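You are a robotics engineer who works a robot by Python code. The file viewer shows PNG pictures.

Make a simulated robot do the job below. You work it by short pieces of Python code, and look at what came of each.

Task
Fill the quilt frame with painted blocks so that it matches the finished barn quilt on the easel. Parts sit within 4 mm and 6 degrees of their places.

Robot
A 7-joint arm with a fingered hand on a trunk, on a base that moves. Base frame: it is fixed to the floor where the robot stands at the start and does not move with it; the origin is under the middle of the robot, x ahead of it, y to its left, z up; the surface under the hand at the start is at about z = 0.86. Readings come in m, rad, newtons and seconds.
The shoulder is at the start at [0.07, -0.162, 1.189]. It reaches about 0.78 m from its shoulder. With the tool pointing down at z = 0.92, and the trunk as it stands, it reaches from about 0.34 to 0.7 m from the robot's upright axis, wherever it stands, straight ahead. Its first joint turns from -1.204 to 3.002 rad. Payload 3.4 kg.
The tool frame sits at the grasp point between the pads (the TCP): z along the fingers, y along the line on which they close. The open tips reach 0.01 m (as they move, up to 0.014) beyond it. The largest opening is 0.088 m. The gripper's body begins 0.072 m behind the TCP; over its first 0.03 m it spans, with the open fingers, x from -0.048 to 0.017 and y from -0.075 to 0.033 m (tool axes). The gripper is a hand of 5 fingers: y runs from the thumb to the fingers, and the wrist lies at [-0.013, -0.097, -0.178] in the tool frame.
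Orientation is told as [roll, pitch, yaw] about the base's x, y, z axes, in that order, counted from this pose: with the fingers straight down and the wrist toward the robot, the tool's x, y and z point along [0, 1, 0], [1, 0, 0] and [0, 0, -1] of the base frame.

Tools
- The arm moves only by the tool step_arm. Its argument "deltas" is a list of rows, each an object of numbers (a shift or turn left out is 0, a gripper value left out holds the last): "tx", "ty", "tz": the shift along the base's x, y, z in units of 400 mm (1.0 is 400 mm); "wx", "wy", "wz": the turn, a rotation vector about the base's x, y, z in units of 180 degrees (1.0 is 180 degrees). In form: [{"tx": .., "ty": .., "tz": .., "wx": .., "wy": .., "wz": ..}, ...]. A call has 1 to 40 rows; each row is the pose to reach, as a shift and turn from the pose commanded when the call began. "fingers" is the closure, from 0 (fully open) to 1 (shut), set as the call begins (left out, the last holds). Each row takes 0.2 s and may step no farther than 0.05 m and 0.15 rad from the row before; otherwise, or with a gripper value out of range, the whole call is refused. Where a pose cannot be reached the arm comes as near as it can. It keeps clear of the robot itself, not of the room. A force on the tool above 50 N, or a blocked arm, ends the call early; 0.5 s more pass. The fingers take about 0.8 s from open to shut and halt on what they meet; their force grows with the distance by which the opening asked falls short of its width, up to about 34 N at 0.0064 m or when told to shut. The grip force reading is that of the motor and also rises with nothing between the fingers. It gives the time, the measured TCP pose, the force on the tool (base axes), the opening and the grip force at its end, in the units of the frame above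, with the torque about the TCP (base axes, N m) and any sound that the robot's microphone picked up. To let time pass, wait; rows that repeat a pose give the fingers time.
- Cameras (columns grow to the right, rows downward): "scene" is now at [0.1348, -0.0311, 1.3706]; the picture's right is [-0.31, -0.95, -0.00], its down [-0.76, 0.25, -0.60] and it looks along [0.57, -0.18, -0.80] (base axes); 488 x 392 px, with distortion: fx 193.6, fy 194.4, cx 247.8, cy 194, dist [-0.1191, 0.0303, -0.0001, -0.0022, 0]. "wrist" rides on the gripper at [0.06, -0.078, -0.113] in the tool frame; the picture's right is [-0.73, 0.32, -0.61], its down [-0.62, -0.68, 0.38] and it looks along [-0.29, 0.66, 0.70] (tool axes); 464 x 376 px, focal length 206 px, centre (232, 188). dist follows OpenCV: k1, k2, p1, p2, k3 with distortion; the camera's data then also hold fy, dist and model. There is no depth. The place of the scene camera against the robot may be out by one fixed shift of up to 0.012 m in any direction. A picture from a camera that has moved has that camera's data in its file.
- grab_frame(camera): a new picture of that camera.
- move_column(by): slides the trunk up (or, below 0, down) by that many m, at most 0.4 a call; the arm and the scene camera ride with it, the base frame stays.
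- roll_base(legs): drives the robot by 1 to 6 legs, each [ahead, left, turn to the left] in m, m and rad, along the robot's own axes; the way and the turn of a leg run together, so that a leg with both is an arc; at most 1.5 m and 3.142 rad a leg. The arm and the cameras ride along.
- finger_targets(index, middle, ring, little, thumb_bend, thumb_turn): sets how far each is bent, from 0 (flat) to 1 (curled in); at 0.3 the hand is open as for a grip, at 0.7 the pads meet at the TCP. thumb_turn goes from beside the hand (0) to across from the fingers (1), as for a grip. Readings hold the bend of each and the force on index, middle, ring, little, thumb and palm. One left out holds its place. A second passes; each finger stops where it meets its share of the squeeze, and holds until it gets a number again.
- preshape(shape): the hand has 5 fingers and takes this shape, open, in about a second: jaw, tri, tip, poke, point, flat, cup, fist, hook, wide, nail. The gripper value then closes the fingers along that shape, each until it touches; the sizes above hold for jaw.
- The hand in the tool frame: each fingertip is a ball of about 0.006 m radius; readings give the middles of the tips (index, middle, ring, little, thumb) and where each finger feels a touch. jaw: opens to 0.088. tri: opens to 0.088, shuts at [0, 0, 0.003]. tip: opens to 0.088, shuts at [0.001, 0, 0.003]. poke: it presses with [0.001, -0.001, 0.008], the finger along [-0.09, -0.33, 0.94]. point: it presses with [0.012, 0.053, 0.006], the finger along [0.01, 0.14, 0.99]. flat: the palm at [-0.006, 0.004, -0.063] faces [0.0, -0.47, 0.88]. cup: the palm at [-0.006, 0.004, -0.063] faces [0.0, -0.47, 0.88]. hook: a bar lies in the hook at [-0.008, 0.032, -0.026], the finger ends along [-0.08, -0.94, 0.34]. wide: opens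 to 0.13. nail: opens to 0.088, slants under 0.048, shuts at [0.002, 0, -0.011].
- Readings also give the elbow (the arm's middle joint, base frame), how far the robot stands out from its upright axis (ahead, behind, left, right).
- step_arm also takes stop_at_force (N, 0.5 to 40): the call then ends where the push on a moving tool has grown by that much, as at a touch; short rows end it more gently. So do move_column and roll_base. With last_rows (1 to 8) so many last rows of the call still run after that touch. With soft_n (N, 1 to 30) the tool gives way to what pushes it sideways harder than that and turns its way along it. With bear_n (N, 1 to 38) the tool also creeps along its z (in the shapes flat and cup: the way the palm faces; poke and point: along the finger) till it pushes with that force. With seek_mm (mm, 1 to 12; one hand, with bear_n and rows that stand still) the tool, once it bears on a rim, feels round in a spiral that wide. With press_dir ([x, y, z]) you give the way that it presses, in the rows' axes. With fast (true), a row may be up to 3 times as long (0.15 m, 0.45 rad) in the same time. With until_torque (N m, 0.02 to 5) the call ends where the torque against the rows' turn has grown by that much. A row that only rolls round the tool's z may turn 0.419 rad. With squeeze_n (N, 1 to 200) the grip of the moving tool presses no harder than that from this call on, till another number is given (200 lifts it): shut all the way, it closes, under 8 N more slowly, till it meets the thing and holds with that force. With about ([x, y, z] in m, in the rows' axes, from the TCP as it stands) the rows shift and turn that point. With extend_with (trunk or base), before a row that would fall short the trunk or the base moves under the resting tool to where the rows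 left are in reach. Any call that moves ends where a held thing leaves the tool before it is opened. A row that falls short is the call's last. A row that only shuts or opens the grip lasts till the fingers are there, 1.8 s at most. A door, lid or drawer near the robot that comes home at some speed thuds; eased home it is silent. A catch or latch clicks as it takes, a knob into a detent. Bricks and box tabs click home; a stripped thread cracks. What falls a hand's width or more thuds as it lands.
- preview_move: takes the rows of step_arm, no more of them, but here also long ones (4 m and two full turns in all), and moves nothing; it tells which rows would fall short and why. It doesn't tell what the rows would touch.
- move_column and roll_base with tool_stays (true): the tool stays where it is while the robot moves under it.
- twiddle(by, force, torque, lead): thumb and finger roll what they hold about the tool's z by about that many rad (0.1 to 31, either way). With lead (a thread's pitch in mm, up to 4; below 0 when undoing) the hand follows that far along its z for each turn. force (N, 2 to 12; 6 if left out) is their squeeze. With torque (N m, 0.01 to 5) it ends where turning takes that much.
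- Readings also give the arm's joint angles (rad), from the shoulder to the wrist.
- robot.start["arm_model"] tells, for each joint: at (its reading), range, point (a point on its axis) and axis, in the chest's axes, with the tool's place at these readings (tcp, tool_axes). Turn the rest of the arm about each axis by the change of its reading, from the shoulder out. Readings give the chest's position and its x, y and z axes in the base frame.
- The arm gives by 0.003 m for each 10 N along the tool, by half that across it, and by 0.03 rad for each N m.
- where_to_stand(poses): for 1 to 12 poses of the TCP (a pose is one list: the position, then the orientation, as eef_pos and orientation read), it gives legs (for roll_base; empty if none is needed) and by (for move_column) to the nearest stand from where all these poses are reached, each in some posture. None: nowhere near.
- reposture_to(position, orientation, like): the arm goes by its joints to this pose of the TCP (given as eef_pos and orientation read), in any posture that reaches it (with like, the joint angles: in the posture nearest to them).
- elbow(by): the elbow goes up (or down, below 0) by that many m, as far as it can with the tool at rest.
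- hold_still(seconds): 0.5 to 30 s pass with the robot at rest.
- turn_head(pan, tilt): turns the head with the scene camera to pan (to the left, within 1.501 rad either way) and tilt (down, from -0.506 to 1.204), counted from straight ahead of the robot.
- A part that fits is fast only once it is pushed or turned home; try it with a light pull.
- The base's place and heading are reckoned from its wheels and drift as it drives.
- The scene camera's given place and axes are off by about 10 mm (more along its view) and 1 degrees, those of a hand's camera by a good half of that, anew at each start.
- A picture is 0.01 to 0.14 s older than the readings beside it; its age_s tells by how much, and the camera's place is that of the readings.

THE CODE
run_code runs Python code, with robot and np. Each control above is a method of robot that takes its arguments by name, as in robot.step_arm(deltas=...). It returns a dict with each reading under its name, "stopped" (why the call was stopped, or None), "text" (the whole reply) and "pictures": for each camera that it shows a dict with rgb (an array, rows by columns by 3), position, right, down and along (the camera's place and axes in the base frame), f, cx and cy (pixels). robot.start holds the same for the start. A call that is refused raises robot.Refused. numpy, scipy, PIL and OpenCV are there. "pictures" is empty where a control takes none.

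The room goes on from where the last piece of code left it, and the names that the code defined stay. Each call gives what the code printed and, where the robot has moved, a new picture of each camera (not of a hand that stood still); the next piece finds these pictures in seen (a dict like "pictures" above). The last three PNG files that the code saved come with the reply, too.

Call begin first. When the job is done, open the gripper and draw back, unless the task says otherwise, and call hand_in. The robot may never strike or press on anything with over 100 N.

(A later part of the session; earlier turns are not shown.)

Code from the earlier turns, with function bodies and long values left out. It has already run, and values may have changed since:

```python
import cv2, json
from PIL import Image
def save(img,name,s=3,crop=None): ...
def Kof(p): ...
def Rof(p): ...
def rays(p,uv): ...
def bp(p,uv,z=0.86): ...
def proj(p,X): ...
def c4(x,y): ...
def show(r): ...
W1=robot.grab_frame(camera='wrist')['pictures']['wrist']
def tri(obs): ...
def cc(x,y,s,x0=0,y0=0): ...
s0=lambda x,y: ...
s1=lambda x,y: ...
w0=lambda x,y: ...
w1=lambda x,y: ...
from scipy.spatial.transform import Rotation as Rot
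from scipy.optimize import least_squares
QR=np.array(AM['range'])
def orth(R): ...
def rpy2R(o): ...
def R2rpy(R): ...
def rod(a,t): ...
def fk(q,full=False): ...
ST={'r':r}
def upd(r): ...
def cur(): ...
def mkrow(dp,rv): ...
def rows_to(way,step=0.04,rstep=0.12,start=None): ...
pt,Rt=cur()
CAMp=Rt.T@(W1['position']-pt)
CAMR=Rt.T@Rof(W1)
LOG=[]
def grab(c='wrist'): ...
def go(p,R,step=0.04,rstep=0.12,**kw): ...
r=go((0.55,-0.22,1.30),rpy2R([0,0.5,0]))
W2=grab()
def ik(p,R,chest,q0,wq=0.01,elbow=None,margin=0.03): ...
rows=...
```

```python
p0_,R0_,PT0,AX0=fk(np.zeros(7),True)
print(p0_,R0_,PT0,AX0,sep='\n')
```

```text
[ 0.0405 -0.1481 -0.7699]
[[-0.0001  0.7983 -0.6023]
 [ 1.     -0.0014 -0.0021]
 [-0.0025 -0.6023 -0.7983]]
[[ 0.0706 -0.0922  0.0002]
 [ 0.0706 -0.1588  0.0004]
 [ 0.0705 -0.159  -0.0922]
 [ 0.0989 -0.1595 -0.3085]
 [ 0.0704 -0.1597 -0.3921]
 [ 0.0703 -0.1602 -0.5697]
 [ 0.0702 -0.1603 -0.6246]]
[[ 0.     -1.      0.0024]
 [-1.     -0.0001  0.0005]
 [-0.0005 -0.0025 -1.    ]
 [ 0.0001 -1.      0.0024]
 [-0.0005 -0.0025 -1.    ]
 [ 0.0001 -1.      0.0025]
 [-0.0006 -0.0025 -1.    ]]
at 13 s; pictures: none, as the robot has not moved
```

```python
SH=np.array([0.0706,-0.1588,0.0004]); E0=np.array([0.0284,0,-0.3089]); WW0=np.array([0,0,-0.5701])
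TILT=Rot.from_rotvec([-0.0025,0,0]).as_matrix()
TR0=TILT.T@R0_; TP0=TILT.T@(p0_-PT0[5])
WT=-(TR0.T@TP0)  # wrist in tool frame
def Ry(a): c,s=np.cos(a),np.sin(a); return np.array([[c,0,s],[0,1,0],[-s,0,c]])
def Rz(a): c,s=np.cos(a),np.sin(a); return np.array([[c,-s,0],[s,c,0],[0,0,1.]])
def Rx(a): c,s=np.cos(a),np.sin(a); return np.array([[1,0,0],[0,c,-s],[0,s,c]])
_q4=np.linspace(QR[3,0],QR[3,1],400); _d=np.array([np.linalg.norm(E0+Ry(-a)@(WW0-E0)) for a in _q4]); _i=np.argmax(_d)
wrap=lambda a:(a+np.pi)%(2*np.pi)-np.pi
def ik_all(p,R,chest,n=72):
    """returns Q (m,7), elbow (m,3), wrist(3), margin(m)"""
    w=TILT.T@(np.asarray(p)+R@WT-chest-SH); Rl=TILT.T@R
    d=np.linalg.norm(w); Wp=np.asarray(p)+R@WT
    if d>_d[_i] or d<_d[-1]: return np.zeros((0,7)),np.zeros((0,3)),Wp,np.zeros(0)
    q4=np.interp(-d,-_d[_i:],_q4[_i:]); wl=E0+Ry(-q4)@(WW0-E0)
    a=wl/np.linalg.norm(wl); b=w/d; ax=np.cross(a,b); Rb=rod(ax/np.linalg.norm(ax),np.arccos(np.clip(a@b,-1,1)))
    Rs=Rot.from_rotvec(np.outer(np.linspace(-np.pi,np.pi,n,endpoint=False),b)).as_matrix()@Rb
    e=Rot.from_matrix(Rs).as_euler('YXZ'); 
    Rw=np.transpose(Rs@Ry(-q4),(0,2,1))@(Rl@TR0.T)
    g=Rot.from_matrix(Rw).as_euler('ZYZ')
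    El=(Rs@E0)@TILT.T+chest+SH
    Q=[];EE=[]
    for s1 in (0,1):
        s=-e if not s1 else np.c_[wrap(-e[:,0]+np.pi),wrap(np.pi+e[:,1]),wrap(-e[:,2]+np.pi)]
        for s2 in (0,1):
            t=-g if not s2 else np.c_[wrap(-g[:,0]+np.pi),g[:,1],wrap(-g[:,2]+np.pi)]
            Q.append(np.c_[s,np.full(n,q4),t]); EE.append(El)
    Q=np.concatenate(Q); EE=np.concatenate(EE)
    m=np.minimum(Q-QR[:,0],QR[:,1]-Q).min(1); k=m>0
    return Q[k],EE[k],Wp,m[k]
import warnings; warnings.filterwarnings('ignore')
ch=np.array(r['chest position'])
Q,E,Wp,m=ik_all(*cur(),ch)
for q,e,mm in zip(Q,E,m): print(q,e,round(mm,2),np.linalg.norm(fk(q)[0]+ch-cur()[0]).round(4))
for tgt in [((0.56,-0.22,1.22),[0,0.8,0]),((0.52,-0.22,1.20),[0,0.95,0]),((0.5,-0.22,1.20),[0,1.1,0])]:
    Q,E,Wp,m=ik_all(tgt[0],rpy2R(tgt[1]),ch)
    print(tgt,Wp,len(Q)); 
    if len(Q): i=np.argmax(m); print(Q[i],E[i],m[i])
```

```text
[ 2.1794  0.54   -2.5306  1.3111  2.219  -1.0652  0.403 ] [ 0.3083 -0.3057  1.5763] 0.04 0.0003
[ 2.1441  0.5788 -2.4396  1.3111  2.136  -1.1122  0.4399] [ 0.3082 -0.3145  1.5667] 0.13 0.0003
[ 2.1038  0.6147 -2.3447  1.3111  2.0568 -1.1617  0.4715] [ 0.3083 -0.3225  1.5563] 0.22 0.0003
[ 2.0584  0.6471 -2.2457  1.3111  1.9809 -1.2133  0.4982] [ 0.3086 -0.3295  1.5453] 0.2 0.0003
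[ 2.008   0.6757 -2.1425  1.3111  1.9078 -1.2666  0.5203] [ 0.3092 -0.3355  1.5337] 0.15 0.0003
[ 1.9529  0.7    -2.0353  1.3111  1.8371 -1.3212  0.538 ] [ 0.3099 -0.3406  1.5217] 0.09 0.0003
[ 1.8937  0.7195 -1.9244  1.3111  1.7683 -1.3769  0.5515] [ 0.3109 -0.3445  1.5092] 0.04 0.0003
[ 1.9525 -0.3902  2.0344  1.3111 -1.8859 -1.2832 -0.8206] [ 0.3496 -0.0669  1.5368] 0.01 0.0002
[ 1.9985 -0.3664  2.1237  1.3111 -1.9582 -1.2295 -0.7999] [ 0.3473 -0.0728  1.5482] 0.04 0.0002
[ 2.0417 -0.3389  2.2108  1.3111 -2.0332 -1.1774 -0.7746] [ 0.3449 -0.0797  1.5591] 0.06 0.0002
[ 2.0818 -0.308   2.2958  1.3111 -2.1113 -1.1272 -0.7445] [ 0.3424 -0.0875  1.5693] 0.09 0.0002
[ 2.1186 -0.274   2.3786  1.3111 -2.1931 -1.0793 -0.7093] [ 0.3399 -0.0962  1.5788] 0.13 0.0002
[ 2.1521 -0.2373  2.4593  1.3111 -2.2789 -1.0343 -0.6688] [ 0.3374 -0.1056  1.5874] 0.11 0.0002
[ 2.1821 -0.1981  2.5381  1.3111 -2.3692 -0.9926 -0.6227] [ 0.3348 -0.1158  1.5952] 0.03 0.0002
[ 2.1794  0.54   -2.5306  1.3111 -0.9226  1.0652 -2.7386] [ 0.3083 -0.3057  1.5763] 0.04 0.0003
[ 2.1441  0.5788 -2.4396  1.3111 -1.0056  1.1122 -2.7017] [ 0.3082 -0.3145  1.5667] 0.13 0.0003
[ 2.1038  0.6147 -2.3447  1.3111 -1.0848  1.1617 -2.6701] [ 0.3083 -0.3225  1.5563] 0.22 0.0003
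[ 2.0584  0.6471 -2.2457  1.3111 -1.1607  1.2133 -2.6434] [ 0.3086 -0.3295  1.5453] 0.2 0.0003
[ 2.008   0.6757 -2.1425  1.3111 -1.2337  1.2666 -2.6213] [ 0.3092 -0.3355  1.5337] 0.15 0.0003
[ 1.9529  0.7    -2.0353  1.3111 -1.3045  1.3212 -2.6036] [ 0.3099 -0.3406  1.5217] 0.09 0.0003
[ 1.8937  0.7195 -1.9244  1.3111 -1.3733  1.3769 -2.5901] [ 0.3109 -0.3445  1.5092] 0.04 0.0004
[ 1.9525 -0.3902  2.0344  1.3111  1.2557  1.2832  2.321 ] [ 0.3496 -0.0669  1.5368] 0.01 0.0003
[ 1.9985 -0.3664  2.1237  1.3111  1.1834  1.2295  2.3417] [ 0.3473 -0.0728  1.5482] 0.04 0.0003
[ 2.0417 -0.3389  2.2108  1.3111  1.1084  1.1774  2.367 ] [ 0.3449 -0.0797  1.5591] 0.06 0.0003
[ 2.0818 -0.308   2.2958  1.3111  1.0303  1.1272  2.3971] [ 0.3424 -0.0875  1.5693] 0.09 0.0003
[ 2.1186 -0.274   2.3786  1.3111  0.9485  1.0793  2.4323] [ 0.3399 -0.0962  1.5788] 0.13 0.0003
[ 2.1521 -0.2373  2.4593  1.3111  0.8627  1.0343  2.4728] [ 0.3374 -0.1056  1.5874] 0.11 0.0003
[ 2.1821 -0.1981  2.5381  1.3111  0.7724  0.9926  2.5189] [ 0.3348 -0.1158  1.5952] 0.03 0.0003
[-0.9975  2.5628  0.702   1.3111  2.136  -1.1122  0.4399] [ 0.3082 -0.3145  1.5667] 0.0 0.0003
[-1.0378  2.5269  0.7969  1.3111  2.0568 -1.1617  0.4715] [ 0.3083 -0.3225  1.5563] 0.04 0.0003
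[-1.0832  2.4944  0.8959  1.3111  1.9809 -1.2133  0.4982] [ 0.3086 -0.3295  1.5453] 0.07 0.0003
[-1.1336  2.4659  0.9991  1.3111  1.9078 -1.2666  0.5203] [ 0.3092 -0.3355  1.5337] 0.02 0.0003
[-0.9975  2.5628  0.702   1.3111 -1.0056  1.1122 -2.7017] [ 0.3082 -0.3145  1.5667] 0.0 0.0003
[-1.0378  2.5269  0.7969  1.3111 -1.0848  1.1617 -2.6701] [ 0.3083 -0.3225  1.5563] 0.04 0.0003
[-1.0832  2.4944  0.8959  1.3111 -1.1607  1.2133 -2.6434] [ 0.3086 -0.3295  1.5453] 0.07 0.0003
[-1.1336  2.4659  0.9991  1.3111 -1.2337  1.2666 -2.6213] [ 0.3092 -0.3355  1.5337] 0.02 0.0004
((0.56, -0.22, 1.22), [0, 0.8, 0]) [ 0.6201 -0.2326  1.4133] 9
[ 1.7893 -0.0602  2.5206  0.7104 -2.5295 -1.3594 -0.3485] [ 0.3778 -0.159   1.4833] 0.045007557161497846
((0.52, -0.22, 1.2), [0, 0.95, 0]) [ 0.6083 -0.2326  1.3822] 4
[ 1.7759 -0.0864  2.5317  0.8272 -2.5646 -1.3899 -0.3775] [ 0.3782 -0.1506  1.479 ] 0.023773498504033208
((0.5, -0.22, 1.2), [0, 1.1, 0]) [ 0.6146 -0.2326  1.3669] 0
at 13 s; pictures: none, as the robot has not moved
```

```python
tp=np.array([0.42,-0.40,1.25]); tR=rpy2R([0,0,1.7])
Q,E,Wp,m=ik_all(tp,tR,ch,36)
for q,e,mm in zip(Q,E,m): print(q,e,round(mm,2))
rows=rows_to([((0.5,-0.3,1.3),rpy2R([0,0.2,0.3])),(tp,tR)])
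print(len(rows),robot.preview_move(deltas=rows)['text'])
```

```text
[-0.8809  2.4821 -0.353   1.2162 -2.8173 -1.3966 -2.5456] [ 0.2714 -0.3579  1.5703] 0.02
[-0.8452  2.1212  0.2205  1.2162  2.8306 -1.3937 -2.115 ] [ 0.214  -0.421   1.5294] 0.02
[-0.8809  2.4821 -0.353   1.2162  0.3243  1.3966  0.596 ] [ 0.2714 -0.3579  1.5703] 0.02
[-0.8465  2.3942 -0.2267  1.2162  0.1668  1.3705  0.7019] [ 0.2556 -0.3755  1.5659] 0.04
[-0.8258  2.3037 -0.0929  1.2162  0.0068  1.3611  0.8111] [ 0.2404 -0.3923  1.5574] 0.05
[-0.8229  2.212   0.0534  1.2162 -0.1533  1.369   0.9203] [ 0.2264 -0.4076  1.5451] 0.04
[-0.8452  2.1212  0.2205  1.2162 -0.311   1.3937  1.0266] [ 0.214  -0.421   1.5294] 0.02
16 every row is in reach
fingertips at the last pose, as now bent (base frame): [[0.411, -0.35, 1.252], [0.425, -0.347, 1.251], [0.438, -0.345, 1.254], [0.451, -0.346, 1.27], [0.429, -0.448, 1.253]]
at 13 s; pictures: scene, wrist
```

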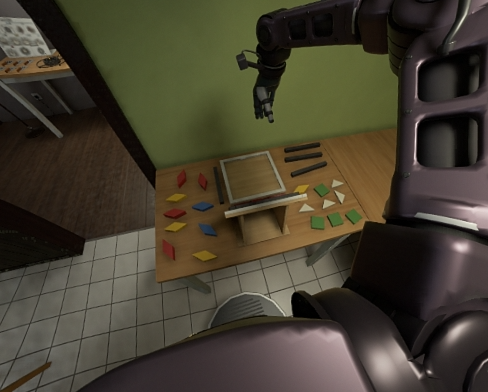

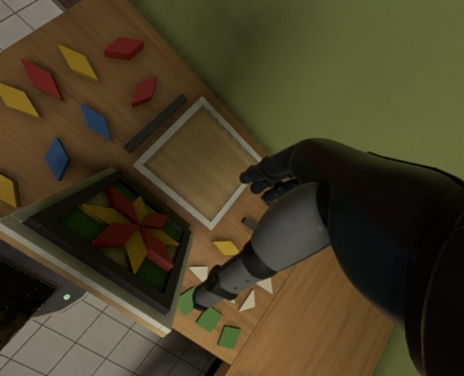

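```python
r=upd(robot.step_arm(deltas=rows)); show(r)
W3=grab(); save(W3,'b.png',3)
```

```text
{'stopped': None, 'time': 17.5, 'eef_pos': [0.4216, -0.3974, 1.2529], 'orientation': [-0.011, 0.002, 1.695], 'force': [0.1, 0.5, -0.8], 'opening': 0.0876, 'finger_force': 0.1, 'joint angles': [-0.84, 2.072, 0.318, 1.251, 2.735, -1.393, -2.033], 'elbow': [0.2014, -0.4267, 1.5239], 'robot x, y, heading': [0.0004, -0.0008, 0.001], 'chest position': [0.0005, -0.0027, 1.4382]}
at 17 s; pictures: scene, wrist, b.png
```

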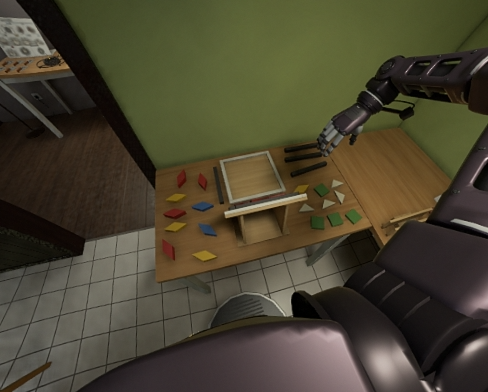

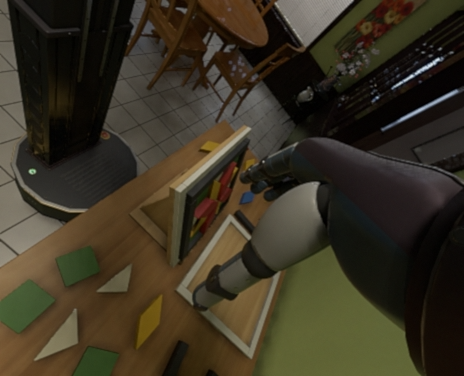

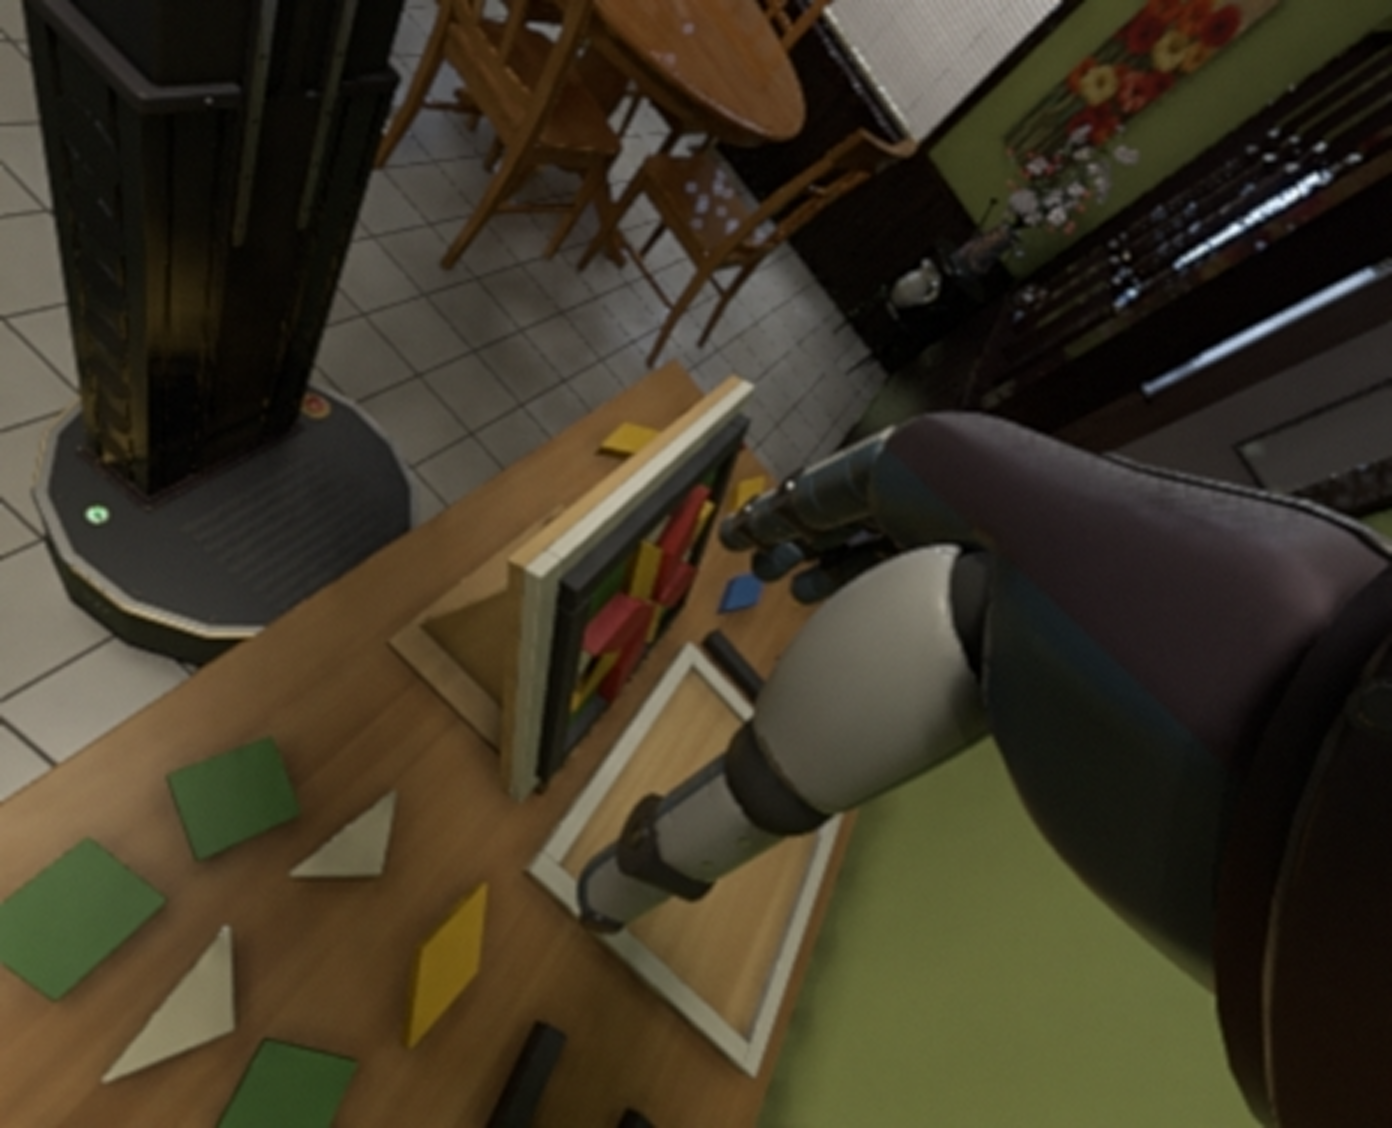

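```python
w2=lambda x,y:(W2,cc(x,y,3)); w3=lambda x,y:(W3,cc(x,y,3))
print('led',tri([w2(200,890),w3(97,514)]))
X,e=tri([w2(168,868),w3(148,497)]); print('col',X,e)
print(bp(W3,[cc(148,497,3),cc(303,420,3),cc(85,447,3)],X[2]))
def onplane(p,uv,n,d):
    rr=rays(p,uv); o=np.asarray(p['position']); n=np.asarray(n,float)
    return o+rr*((d-o@n)/(rr@n))[:,None]
print(onplane(W3,[cc(143,103,3),cc(148,300,3),cc(150,5,3)],[0,1,0],X[1]))
print(onplane(W3,[cc(397,75,3),cc(400,5,3)],[0,1,0],-X[1]))
pts={'easelTR':[w0(373,275),w1(270,584),w2(513,993),w3(541,577)],
'easelTL':[s0(432,316),s1(456,448),w3(753,385)],
'frBL':[w0(432,107),w1(365,293),w2(610,289)],
'frBR':[w0(637,318),w1(535,446),w3(754,1076)],
'frFR':[w0(484,455),w1(397,577),w2(634,689),w3(527,869)],
'frFL':[w1(162,397),w2(400,495),w3(692,643)],
'ebR':[w0(178,597),w1(172,704),w3(389,642)],
'tFR':[w0(637,1060),w1(487,1013),w2(693,1092)],
'easelBR':[w0(417,458),w1(345,587),w2(582,706),w3(523,800)]}
for k,v in pts.items(): print(k,*tri(v))
```

```text
led (array([-0.0637, -0.1902,  0.2675]), [0.1, 0.1])
col [-0.0463 -0.1347  0.2858] [0.1, 0.1]
[[-0.0459 -0.1349  0.2858]
 [-0.0427  0.1272  0.2858]
 [-0.1454 -0.1385  0.2858]]
[[-0.0472 -0.1347  0.9255]
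 [-0.044  -0.1347  0.7139]
 [-0.041  -0.1347  1.0028]]
[[-0.0626  0.1347  0.9175]
 [-0.0792  0.1347  0.975 ]]
easelTR [ 0.3885 -0.3166  1.1114] [2.0, 0.6, 0.6, 1.7]
easelTL [ 0.4051 -0.0373  1.1019] [0.4, 0.1, 0.2]
frBL [ 0.8231 -0.1102  0.881 ] [1.4, 0.9, 0.2]
frBR [ 0.8013 -0.3689  0.8899] [0.7, 0.4, 1.0]
frFR [ 0.5474 -0.3546  0.8804] [0.7, 0.7, 0.6, 1.3]
frFL [ 0.5598 -0.0966  0.886 ] [1.3, 0.6, 0.9]
ebR [ 0.354  -0.2935  0.8713] [1.8, 0.1, 1.4]
tFR [ 0.2701 -0.6615  0.8586] [0.4, 0.1, 0.2]
easelBR [ 0.509  -0.3237  0.8825] [1.9, 0.6, 0.3, 2.4]
at 17 s; pictures: none, as the robot has not moved
```

```python
tp=np.array([0.40,-0.33,1.30]); tR=Rx(0.65)@rpy2R([0,0,1.85])
rows=rows_to([(tp,tR)])
pv=robot.preview_move(deltas=rows)['text']; print(pv)
if pv.startswith('every'):
    r=upd(robot.step_arm(deltas=rows)); show(r)
    W4=grab(); save(W4,'b.png',3)
```

```text
would fall short: row 1, 2, 3, 4, 5, 6 (row 1: joint 5, 6 at its end (1 is at the shoulder); short by 0.007 m and 0.052 rad; no clear posture reaches the last pose from here; it does with the base 0.0 m ahead and -0.1 to the left; it does with the tool turned by [-0.506, -0.122, -0.087] rad about the base axes; with extend_with the robot looks for a place from which the rows are in reach)
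fingertips at the last pose, as now bent (base frame): [[0.382, -0.293, 1.327], [0.395, -0.289, 1.329], [0.409, -0.287, 1.334], [0.422, -0.295, 1.348], [0.415, -0.368, 1.271]]
at 17 s; pictures: scene, wrist
```

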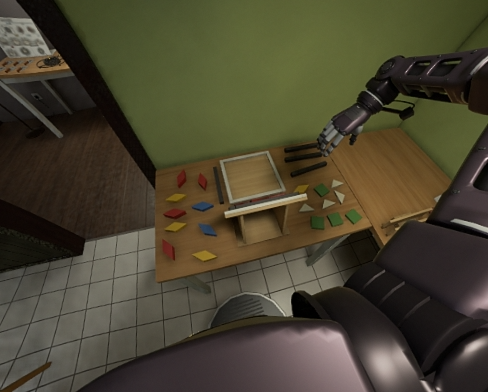

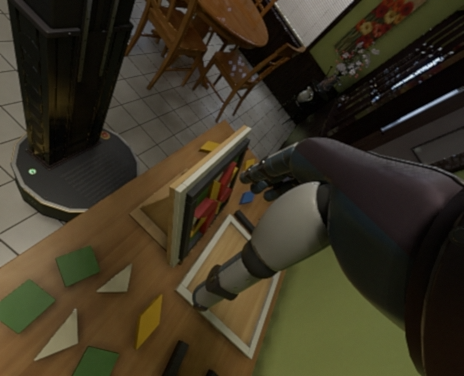

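```python
for wp,roll,yaw in [((0.33,-0.40,1.40),0.6,1.6),((0.33,-0.35,1.38),0.6,1.7),((0.36,-0.38,1.40),0.7,1.5),((0.30,-0.42,1.40),0.65,1.5)]:
    tR=Rx(roll)@rpy2R([0,0,yaw]); tp=np.array(wp)-tR@WT
    rows=rows_to([(np.array([0.35,-0.33,1.26]),rpy2R([0,0,1.5])),(tp,tR)])
    pv=robot.preview_move(deltas=rows)['text']; print(tp,pv[:200])
    if pv.startswith('every'):
        r=upd(robot.step_arm(deltas=rows)); show(r)
        W4=grab(); save(W4,'b.png',3); break
```

```text
[ 0.3146 -0.2201  1.3077] every row is in reach
fingertips at the last pose, as now bent (base frame): [[0.308, -0.179, 1.335], [0.322, -0.177, 1.335], [0.336, -0.179, 1.337], [0.349, -0.189, 1.35], [0.317, -0.261, 1.28]]
{'stopped': None, 'time': 20.3, 'eef_pos': [0.3141, -0.2201, 1.3084], 'orientation': [-0.023, -0.597, 1.614], 'force': [-0.6, -0.2, 0.1], 'opening': 0.0876, 'finger_force': 0.0, 'joint angles': [0.4, 1.672, -0.606, 2.023, 2.875, -1.145, -1.693], 'elbow': [0.0854, -0.4726, 1.4607], 'robot x, y, heading': [0.0004, -0.0008, 0.001], 'chest position': [-0.0004, -0.0039, 1.4365]}
at 20 s; pictures: scene, wrist, b.png
```

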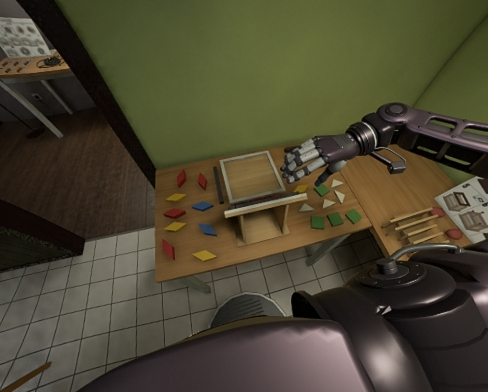

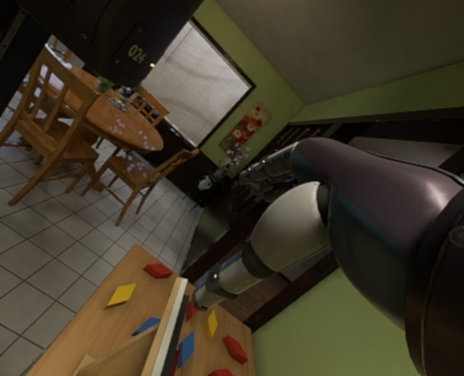

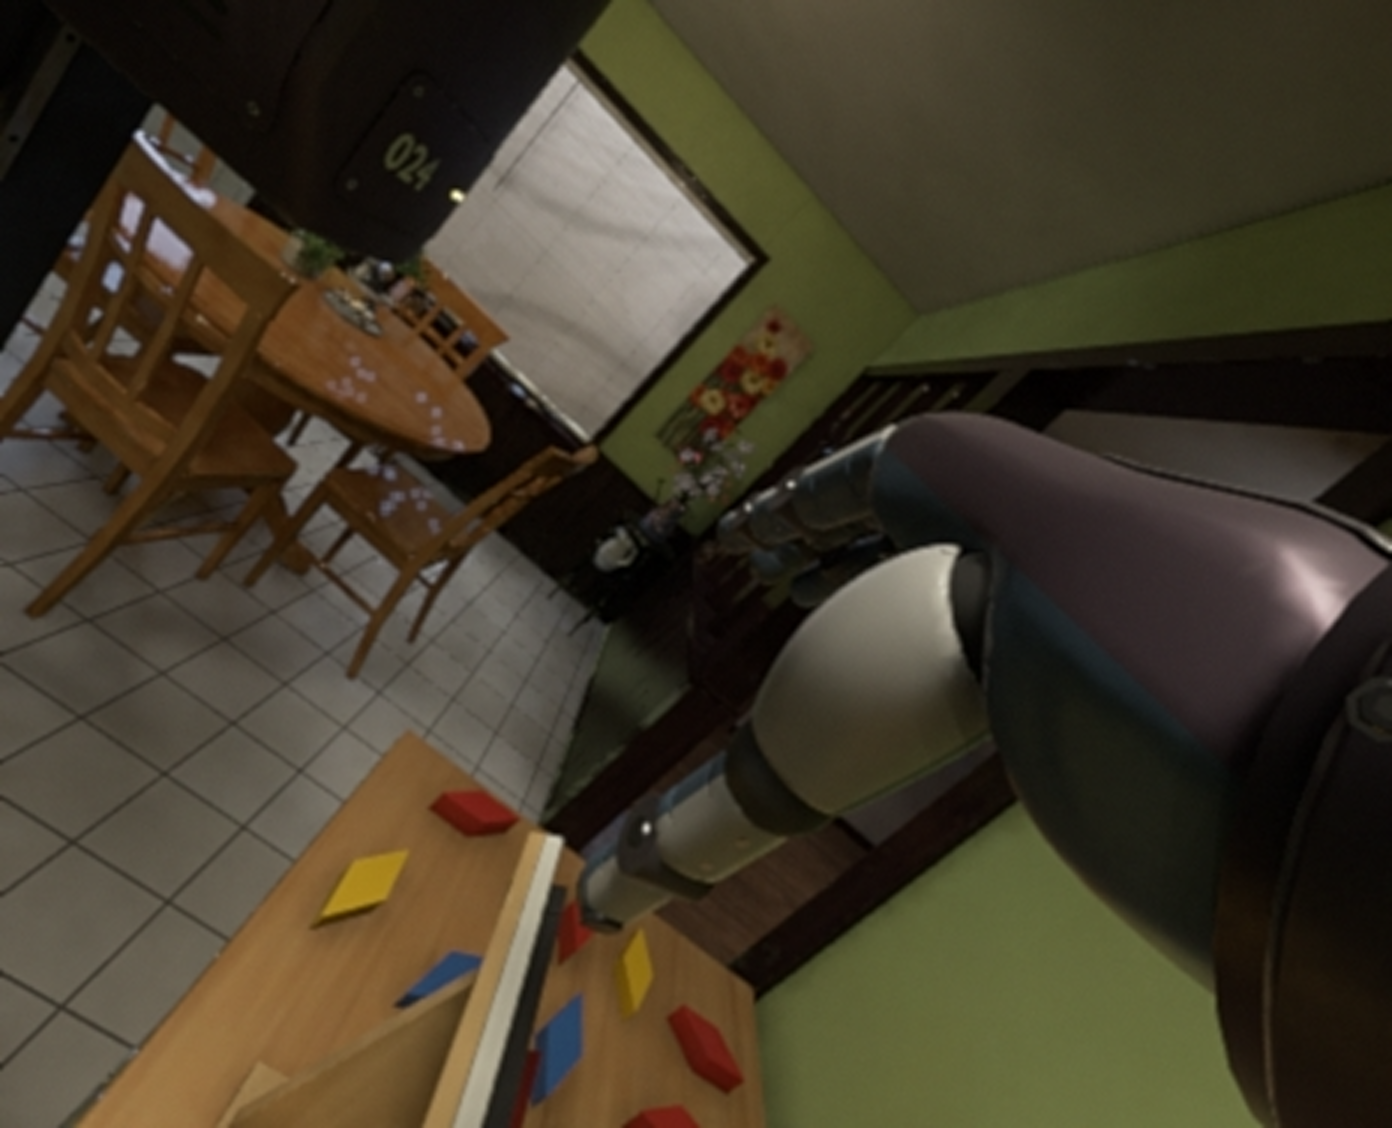

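```python
for y in (-0.05,0,0.05,0.1):
    print(y,onplane(W4,[cc(410,258,3),cc(310,235,3),cc(160,108,3),cc(605,10,3),cc(410,160,3)],[0,1,0],y))
print(W4['position'])
```

```text
-0.05 [[ 0.1557 -0.05    1.3075]
 [ 0.1211 -0.05    1.2857]
 [ 0.0553 -0.05    1.2835]
 [ 0.1569 -0.05    1.4316]
 [ 0.1341 -0.05    1.3374]]
0 [[0.1385 0.     1.2995]
 [0.0982 0.     1.274 ]
 [0.0215 0.     1.2715]
 [0.14   0.     1.4443]
 [0.1134 0.     1.3343]]
0.05 [[ 0.1213  0.05    1.2915]
 [ 0.0752  0.05    1.2624]
 [-0.0124  0.05    1.2595]
 [ 0.123   0.05    1.457 ]
 [ 0.0926  0.05    1.3313]]
0.1 [[ 0.1042  0.1     1.2835]
 [ 0.0523  0.1     1.2508]
 [-0.0463  0.1     1.2475]
 [ 0.106   0.1     1.4696]
 [ 0.0719  0.1     1.3283]]
[ 0.2589 -0.3505  1.3556]
at 20 s; pictures: none, as the robot has not moved
```

```python
def ortho(p,x0,x1,y0,y1,z,res=0.001,gain=1.0):
    # picture: up=+x, left=+y
    xs=np.arange(x1,x0,-res); ys=np.arange(y1,y0,-res)
    X,Y=np.meshgrid(xs,ys,indexing='ij'); Pn=np.c_[X.ravel(),Y.ravel(),np.full(X.size,z)]
    uv=proj(p,Pn); c=(Pn-p['position'])@Rof(p); uv[c[:,2]<0.01]=-10
    uv=uv.reshape(X.shape+(2,)).astype(np.float32)
    im=cv2.remap(np.asarray(p['rgb']),uv[...,0],uv[...,1],cv2.INTER_CUBIC)
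    return np.clip(im*gain,0,255).astype(np.uint8)
def grid(im,x0,x1,y0,y1,res,st=0.1):
    im=np.ascontiguousarray(im)
    for x in np.arange(np.ceil(x0/st)*st,x1,st):
        v=int(round((x1-x)/res)); cv2.line(im,(0,v),(12,v),(255,255,255),1); cv2.putText(im,f'{x:.2f}',(14,v+4),0,0.4,(255,255,255),1)
        for y in np.arange(np.ceil(y0/st)*st,y1,st):
            u=int(round((y1-y)/res)); cv2.drawMarker(im,(u,v),(0,255,255),cv2.MARKER_CROSS,5,1)
    for y in np.arange(np.ceil(y0/st)*st,y1,st):
        u=int(round((y1-y)/res)); cv2.putText(im,f'{y:.2f}',(u-15,12),0,0.4,(255,255,255),1)
    return im
B=(0.25,0.9,-0.72,0.3)
for nm,p in (('a',W1),('b',W2)):
    Image.fromarray(grid(ortho(p,*B,0.872,0.0008,1.3),*B,0.0008)).save(nm+'.png')
```

```text
at 20 s; pictures: a.png, b.png
```

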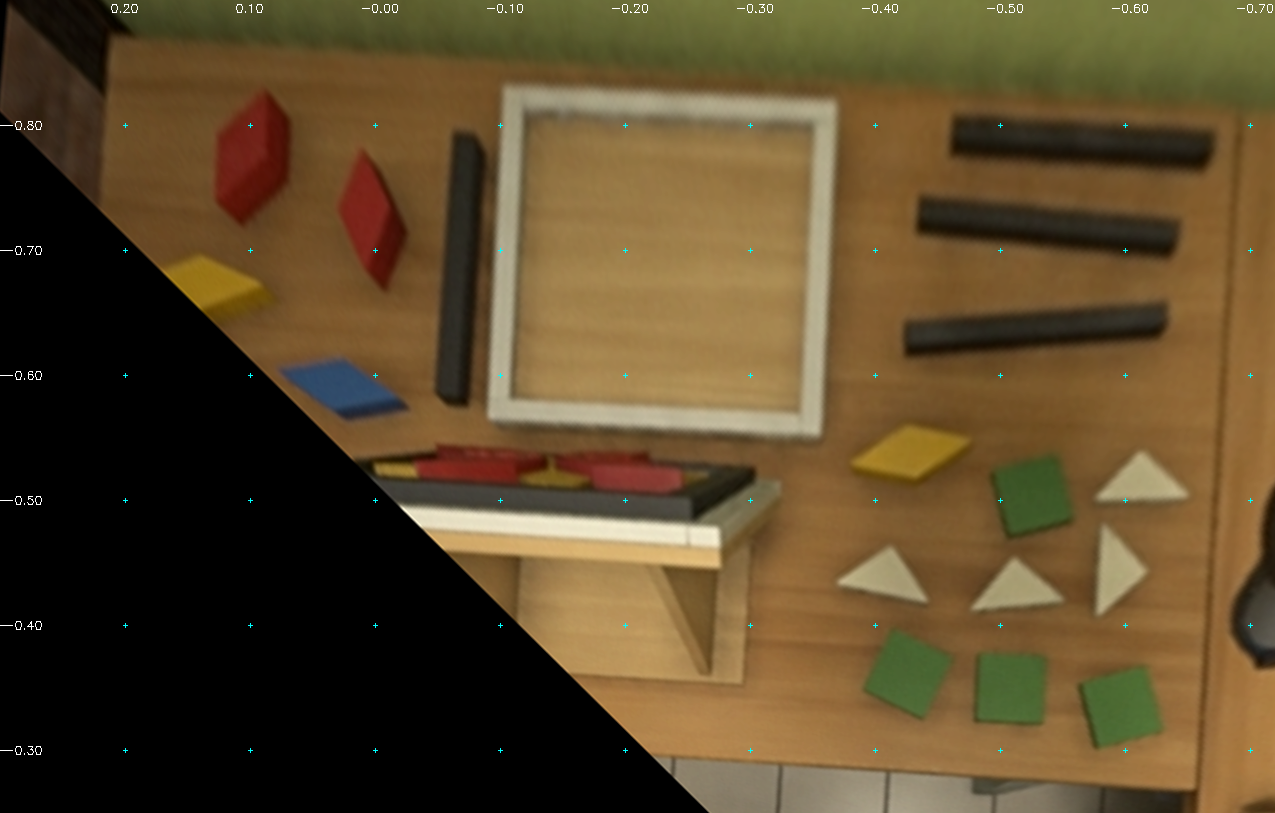

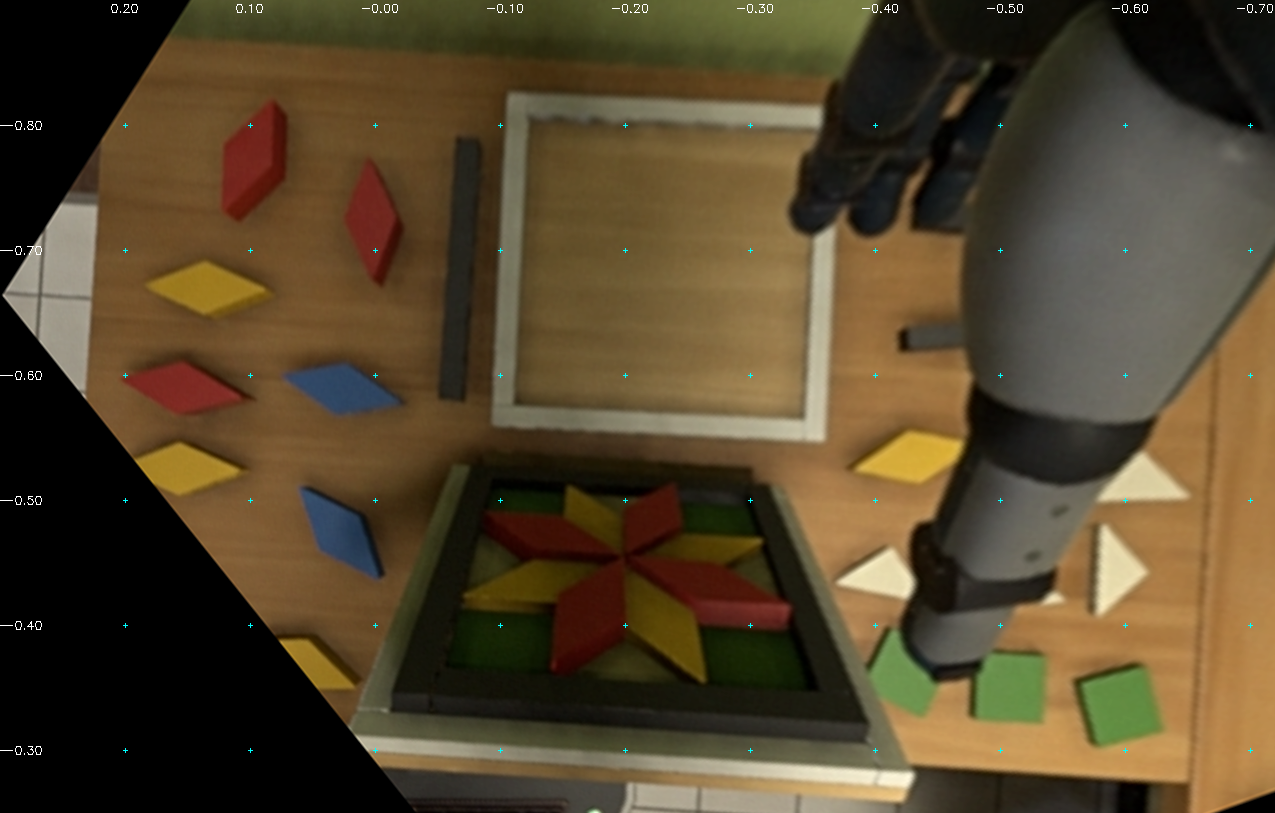

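```python
rows=rows_to([(np.array([0.35,-0.33,1.28]),rpy2R([0,0,1.2])),(np.array([0.40,-0.33,1.28]),rpy2R([0,0,0]))])
pv=robot.preview_move(deltas=rows)['text']; print(pv[:200])
if pv.startswith('every'):
    r=upd(robot.step_arm(deltas=rows)); show(r)
    r=upd(robot.roll_base(legs=[[0.18,0,0]])); show(r); print(r['text'])
```

```text
every row is in reach
fingertips at the last pose, as now bent (base frame): [[0.45, -0.326, 1.278], [0.451, -0.34, 1.277], [0.451, -0.354, 1.28], [0.449, -0.367, 1.296], [0.351, -0.33, 1.279]]
{'stopped': None, 'time': 24.3, 'eef_pos': [0.3998, -0.3292, 1.2788], 'orientation': [0.006, -0.008, 0.002], 'force': [0.3, 0.1, -0.2], 'opening': 0.0876, 'finger_force': 0.1, 'joint angles': [-0.25, 2.564, -0.459, 2.278, 2.845, 0.164, -0.428], 'elbow': [0.1593, -0.342, 1.6749], 'robot x, y, heading': [0.0004, -0.0008, 0.001], 'chest position': [-0.0007, -0.0018, 1.4394]}
{'stopped': "stopped in leg 1: the robot was blocked (the scanner: something stands in the base's way); the commanded pose is now the measured one", 'time': 30.4, 'eef_pos': [0.5702, -0.3303, 1.2801], 'orientation': [0.006, -0.008, 0.001], 'force': [0.4, 0.3, 0.3], 'opening': 0.0876, 'finger_force': 0.1, 'joint angles': [-0.25, 2.564, -0.459, 2.278, 2.845, 0.164, -0.428], 'elbow': [0.3276, -0.3407, 1.6759], 'robot x, y, heading': [0.1688, 0.0009, -0.006], 'chest position': [0.169, -0.0025, 1.4387]}
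time: 30.4
eef_pos: [0.5702, -0.3303, 1.2801]
orientation: [0.006, -0.008, 0.001]
force: [0.4, 0.3, 0.3]
torque: [-0.01, -0.01, -0.02]
opening: 0.0876
finger_force: 0.1
shape: jaw
bend: [0.3, 0.3, 0.3, 0.3, 0.3, 0.97]
finger forces: [0.0, 0.0, 0.0, 0.0, 0.0, 0.0]
fingertips: [[0.0051, 0.0492, 0.0023], [-0.0087, 0.0497, 0.0034], [-0.023, 0.05, 0.001], [-0.0362, 0.0478, -0.0158], [-0.0003, -0.0499, 0.0016]]
joint angles: [-0.25, 2.564, -0.459, 2.278, 2.845, 0.164, -0.428]
elbow: [0.3276, -0.3407, 1.6759]
trunk travel left (down, up): [-0.925, 0.015]
robot x, y, heading: [0.1688, 0.0009, -0.006]
stands out: [0.464, 0.261, 0.261, 0.415]
chest position: [0.169, -0.0025, 1.4387]
chest axes: [[1.0, -0.0015, -0.0002], [0.0015, 1.0, 0.002], [0.0002, -0.002, 1.0]]
head pan, tilt: [-0.3, 1.002]
stops so far: 1
stopped in leg 1: the robot was blocked (the scanner: something stands in the base's way); the commanded pose is now the measured one
at 30 s; pictures: scene, wrist
```

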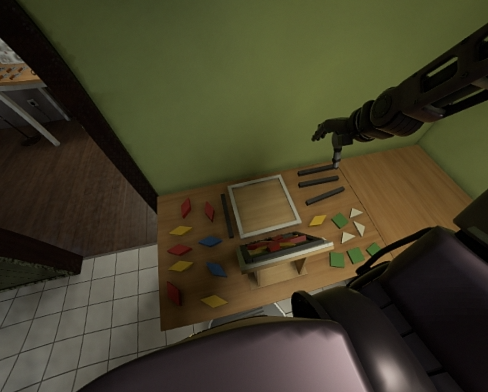

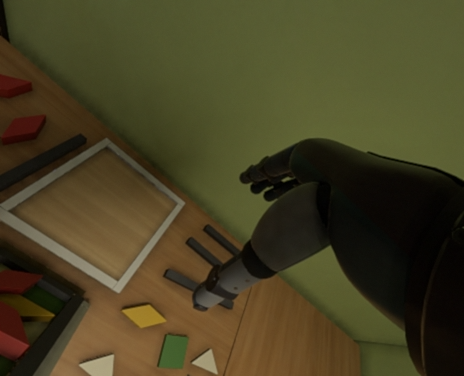

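```python
TY=np.radians(-2.7)
RT=Rz(TY)
# easel as oriented box: origin at top right front corner of rim
eo=np.array([0.389,-0.317,1.111]); eu=RT@np.array([0,1,0.]); ed=RT@np.array([np.sin(0.484),0,-np.cos(0.484)]); en=np.cross(ed,eu); en*=np.sign(en[0])
def d_box(X,o,A,lo,hi):
    l=(np.asarray(X)-o)@A; d=np.maximum(np.maximum(lo-l,l-hi),0); return np.linalg.norm(d,axis=-1)
EA=np.c_[eu,ed,en]
OFF=np.zeros(3)  # world offset (odometry drift)
def d_easel(X):
    X=np.asarray(X)-OFF
    a=d_box(X,eo,EA,np.array([0,0,-0.026]),np.array([0.268,0.268,0.003]))
    b=d_box(X,eo,EA,np.array([0.015,0.015,-0.02]),np.array([0.253,0.253,0.017]))
    c=d_box(X,np.array([0.354,-0.2935,0.86]),RT,np.array([0,0,0]),np.array([0.14,0.23,0.17]))*1.0
    return np.minimum(np.minimum(a,b),np.maximum(c,0)+np.where((X@RT[:,0])>0.47,0.05,0))
def d_wall(X): return (np.array([0.848,-0.2,0])+OFF-np.asarray(X))@RT[:,0]
# hand spheres in the tool frame
HS=[(WT,0.048),(WT+0.05*np.array([0,.6,.8]),0.042),((-0.013,-0.04,-0.10),0.04),((-0.013,-0.01,-0.075),0.036),((-0.013,0.015,-0.05),0.033),
    ((0,-0.04,-0.05),0.02),((0.062,-0.085,-0.122),0.026),((0.03,-0.085,-0.145),0.02),((0,0.035,-0.015),0.015),((-0.025,0.035,-0.015),0.015),((0,-0.035,-0.01),0.012)]
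HP=np.array([h[0] for h in HS],float); HR=np.array([h[1] for h in HS])
def hand_clear(p,R):
    X=np.asarray(p)+HP@R.T
    return (d_easel(X)-HR).min(),(d_wall(X)-HR).min()
def arm_clear(E,Wp,chest):
    t=np.linspace(0,1,12)[None,:,None]; E=np.atleast_2d(E)
    F=E[:,None]+(Wp-E[:,None])*t; U=(chest+SH)+(E[:,None]-(chest+SH))*t
    rad=np.linspace(0.065,0.048,12)
    return np.minimum((d_easel(F)-rad).min(1),(d_easel(U)-0.065).min(1))
def best(p,R,chest,branch=True):
    Q,E,Wp,m=ik_all(p,R,chest)
    if branch and len(Q):
        k=(Q[:,1]<1.5)&(Q[:,1]>0.0); Q,E,m=Q[k],E[k],m[k]
    if not len(Q): return None
    c=arm_clear(E,Wp,chest); s=np.minimum(c,0.06)*5+np.minimum(m,0.3); i=np.argmax(s)
    return Q[i],E[i],c[i],m[i]
FC=np.array([0.685,-0.232,0.88])
def F2W(x,y,z=0): return FC+RT@np.array([x,y,z])
for chest in [(0.169,0,1.43),(0.169,0,1.33),(0.22,-0.08,1.43),(0.22,-0.08,1.35)]:
    print(chest)
    for nm,(x,y,yaw,pit) in dict(nearbar=(-.107,0,0,0),nearbarT=(-.107,0,0,.2),nearbar180=(-.107,0,180,0),farbar=(.107,0,0,0),Lbar=(0,.107,90,0),Lbar2=(0,.107,-90,0),Rbar=(0,-.107,90,0),Rbar2=(0,-.107,-90,0),neartri=(-.078,0,0,0),nearsqL=(-.07,.07,0,0),nearsqL90=(-.07,.07,-90,0),nearsqR90=(-.07,-.07,90,0),dia=(-.05,.02,45,0),dia2=(-.05,-.02,-45,0)).items():
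        R=rpy2R([0,pit,np.radians(yaw)+TY]); p=F2W(x,y)
        b=best(p,R,np.array(chest))
        print('  ',nm,np.round(hand_clear(p,R),3),None if b is None else (b[0].round(2),round(b[2],3),round(b[3],2)))
```

```text
(0.169, 0, 1.43)
   nearbar [-0.012  0.218] (array([ 0.96,  0.78, -2.18,  1.54, -0.18, -0.75,  2.17]), np.float64(-0.012), np.float64(0.38))
   nearbarT [0.008 0.211] (array([ 1.03,  0.76, -2.18,  1.49,  0.24, -0.6 ,  1.85]), np.float64(0.028), np.float64(0.38))
   nearbar180 [0.002 0.124] None
   farbar [0.177 0.004] None
   Lbar [0.11  0.101] None
   Lbar2 [0.117 0.073] None
   Rbar [0.143 0.101] None
   Rbar2 [0.122 0.073] None
   neartri [0.014 0.189] (array([ 0.98,  0.74, -2.17,  1.44, -0.12, -0.67,  2.14]), np.float64(0.014), np.float64(0.4))
   nearsqL [0.021 0.181] (array([ 1.02,  0.57, -2.21,  1.44,  0.01, -0.8 ,  2.13]), np.float64(0.021), np.float64(0.36))
   nearsqL90 [0.049 0.143] (array([ 1.07,  0.13, -2.32,  0.94,  1.25, -1.24,  2.82]), np.float64(0.089), np.float64(0.17))
   nearsqR90 [0.074 0.171] None
   dia [0.028 0.154] (array([ 1.01,  0.68, -2.16,  1.11, -2.32, -0.13, -2.56]), np.float64(0.062), np.float64(0.4))
   dia2 [0.056 0.172] (array([ 1.04,  0.55, -2.2 ,  1.28,  0.47, -1.01,  2.44]), np.float64(0.056), np.float64(0.37))
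(0.169, 0, 1.33)
   nearbar [-0.012  0.218] (array([ 1.19,  0.99, -2.19,  1.94,  0.02, -0.88,  1.92]), np.float64(-0.012), np.float64(0.37))
   nearbarT [0.008 0.211] (array([ 1.28,  0.96, -2.19,  1.87,  0.43, -0.78,  1.65]), np.float64(0.026), np.float64(0.38))
   nearbar180 [0.002 0.124] (array([ 1.38,  0.47, -2.41,  1.09,  2.27, -1.26, -2.77]), np.float64(0.104), np.float64(0.15))
   farbar [0.177 0.004] (array([ 1.28,  0.5 , -2.23,  0.91,  0.98, -0.3 ,  1.23]), np.float64(0.087), np.float64(0.34))
   Lbar [0.11  0.101] (array([ 1.17,  0.51, -1.91,  0.91,  2.46, -0.79, -1.65]), np.float64(0.067), np.float64(0.41))
   Lbar2 [0.117 0.073] (array([ 1.34,  0.03, -2.42,  0.93,  1.55, -1.31,  2.67]), np.float64(0.097), np.float64(0.1))
   Rbar [0.143 0.101] None
   Rbar2 [0.122 0.073] (array([ 1.35,  0.54, -2.34,  1.09,  1.27, -1.15,  2.49]), np.float64(0.1), np.float64(0.22))
   neartri [0.014 0.189] (array([ 1.22,  0.95, -2.17,  1.84,  0.1 , -0.82,  1.88]), np.float64(0.014), np.float64(0.39))
   nearsqL [0.021 0.181] (array([ 1.24,  0.74, -2.18,  1.84,  0.18, -0.97,  1.95]), np.float64(0.021), np.float64(0.38))
   nearsqL90 [0.049 0.143] (array([ 1.41,  0.23, -2.42,  1.42, -1.77,  1.31, -0.15]), np.float64(0.096), np.float64(0.1))
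   nearsqR90 [0.074 0.171] (array([ 1.1 ,  0.92, -1.87,  1.03,  2.52, -0.93, -1.97]), np.float64(0.068), np.float64(0.34))
   dia [0.028 0.154] (array([ 1.28,  0.91, -2.18,  1.55,  0.93, -0.1 ,  0.46]), np.float64(0.054), np.float64(0.39))
   dia2 [0.056 0.172] (array([ 1.34,  0.7 , -2.28,  1.7 ,  0.56, -1.18,  2.43]), np.float64(0.056), np.float64(0.23))
(0.22, -0.08, 1.43)
   nearbar [-0.012  0.218] (array([ 0.92,  0.64, -2.24,  1.71, -0.15, -1.07,  2.22]), np.float64(-0.012), np.float64(0.32))
   nearbarT [0.008 0.211] (array([ 1.01,  0.63, -2.24,  1.69,  0.15, -0.89,  2.05]), np.float64(0.028), np.float64(0.33))
   nearbar180 [0.002 0.124] (array([ 1.08,  0.28, -2.3 ,  0.92,  2.17, -1.13, -2.66]), np.float64(0.14), np.float64(0.27))
   farbar [0.177 0.004] (array([ 1.04,  0.3 , -2.22,  0.77,  0.45, -0.36,  1.8 ]), np.float64(0.136), np.float64(0.35))
   Lbar [0.11  0.101] (array([ 0.95,  0.29, -1.93,  0.74,  2.5 , -0.61, -1.73]), np.float64(0.118), np.float64(0.36))
   Lbar2 [0.117 0.073] None
   Rbar [0.143 0.101] None
   Rbar2 [0.122 0.073] (array([ 1.06,  0.36, -2.23,  0.95,  1.12, -1.16,  2.68]), np.float64(0.136), np.float64(0.25))
   neartri [0.014 0.189] (array([ 0.96,  0.61, -2.23,  1.64, -0.1 , -0.99,  2.19]), np.float64(0.014), np.float64(0.34))
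   nearsqL [0.021 0.181] (array([ 0.98,  0.41, -2.25,  1.57,  0.04, -1.07,  2.2 ]), np.float64(0.021), np.float64(0.32))
   nearsqL90 [0.049 0.143] (array([ 1.03,  0.02, -2.26,  1.05, -1.94,  1.38, -0.12]), np.float64(0.096), np.float64(0.03))
   nearsqR90 [0.074 0.171] (array([ 0.86,  0.77, -1.85,  1.06,  2.54, -0.64, -2.02]), np.float64(0.125), np.float64(0.32))
   dia [0.028 0.154] (array([ 1.03,  0.64, -2.24,  1.42, -0.49, -0.3 ,  1.92]), np.float64(0.071), np.float64(0.33))
   dia2 [0.056 0.172] (array([ 1.07,  0.39, -2.33,  1.47,  0.51, -1.22,  2.69]), np.float64(0.056), np.float64(0.19))
(0.22, -0.08, 1.35)
   nearbar [-0.012  0.218] (array([ 0.69,  0.89, -1.71,  2.04, -0.07, -1.18,  1.73]), np.float64(-0.012), np.float64(0.23))
   nearbarT [0.008 0.211] (array([ 1.16,  0.77, -2.2 ,  2.  ,  0.27, -1.05,  1.92]), np.float64(0.028), np.float64(0.36))
   nearbar180 [0.002 0.124] (array([ 1.29,  0.45, -2.25,  1.33,  2.07, -1.16, -2.44]), np.float64(0.125), np.float64(0.25))
   farbar [0.177 0.004] (array([ 1.25,  0.49, -2.18,  1.23,  0.49, -0.59,  1.73]), np.float64(0.119), np.float64(0.39))
   Lbar [0.11  0.101] (array([ 1.24,  0.44, -2.15,  1.21,  2.49, -0.44, -1.47]), np.float64(0.117), np.float64(0.37))
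   Lbar2 [0.117 0.073] None
   Rbar [0.143 0.101] (array([ 1.05,  0.81, -1.82,  0.97,  2.48, -0.89, -1.91]), np.float64(0.106), np.float64(0.38))
   Rbar2 [0.122 0.073] (array([ 1.34,  0.46, -2.37,  1.36,  1.2 , -1.25,  2.82]), np.float64(0.133), np.float64(0.17))
   neartri [0.014 0.189] (array([ 1.11,  0.76, -2.2 ,  1.97,  0.01, -1.12,  2.04]), np.float64(0.014), np.float64(0.29))
   nearsqL [0.021 0.181] (array([ 1.24,  0.44, -2.36,  1.9 ,  0.17, -1.21,  2.25]), np.float64(0.021), np.float64(0.2))
   nearsqL90 [0.049 0.143] (array([ 1.33,  0.03, -2.4 ,  1.43, -1.73,  1.37,  0.05]), np.float64(0.096), np.float64(0.05))
   nearsqR90 [0.074 0.171] (array([ 1.15,  0.95, -2.06,  1.44,  2.45, -0.55, -1.79]), np.float64(0.128), np.float64(0.41))
   dia [0.028 0.154] (array([ 1.21,  0.8 , -2.22,  1.76, -0.  , -0.38,  1.42]), np.float64(0.071), np.float64(0.35))
   dia2 [0.056 0.172] (array([ 1.34,  0.42, -2.45,  1.8 ,  0.62, -1.31,  2.77]), np.float64(0.056), np.float64(0.1))
at 30 s; pictures: none, as the robot has not moved
```

```python
r=go((0.55,-0.33,1.27),rpy2R([0,0,0])); show(r)
r=upd(robot.elbow(by=-0.25)); show(r)
```

```text
{'stopped': None, 'time': 31.6, 'eef_pos': [0.5486, -0.3298, 1.2678], 'orientation': [0.0, 0.005, 0.004], 'force': [-0.2, -0.2, -0.4], 'opening': 0.0876, 'finger_force': 0.0, 'joint angles': [-0.236, 2.553, -0.515, 2.34, 2.813, 0.218, -0.442], 'elbow': [0.3236, -0.3427, 1.6763], 'robot x, y, heading': [0.1688, 0.0009, -0.006], 'chest position': [0.1689, -0.0024, 1.4387]}
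{'stopped': None, 'time': 32.1, 'eef_pos': [0.5487, -0.3297, 1.2677], 'orientation': [0.0, 0.005, 0.004], 'force': [-0.5, -0.2, 0.1], 'opening': 0.0876, 'finger_force': 0.2, 'joint angles': [-0.236, 2.553, -0.515, 2.34, 2.813, 0.218, -0.442], 'elbow': [0.3236, -0.3427, 1.6763], 'robot x, y, heading': [0.1688, 0.0009, -0.006], 'chest position': [0.169, -0.0024, 1.4387]}
at 32 s; pictures: scene, wrist
```

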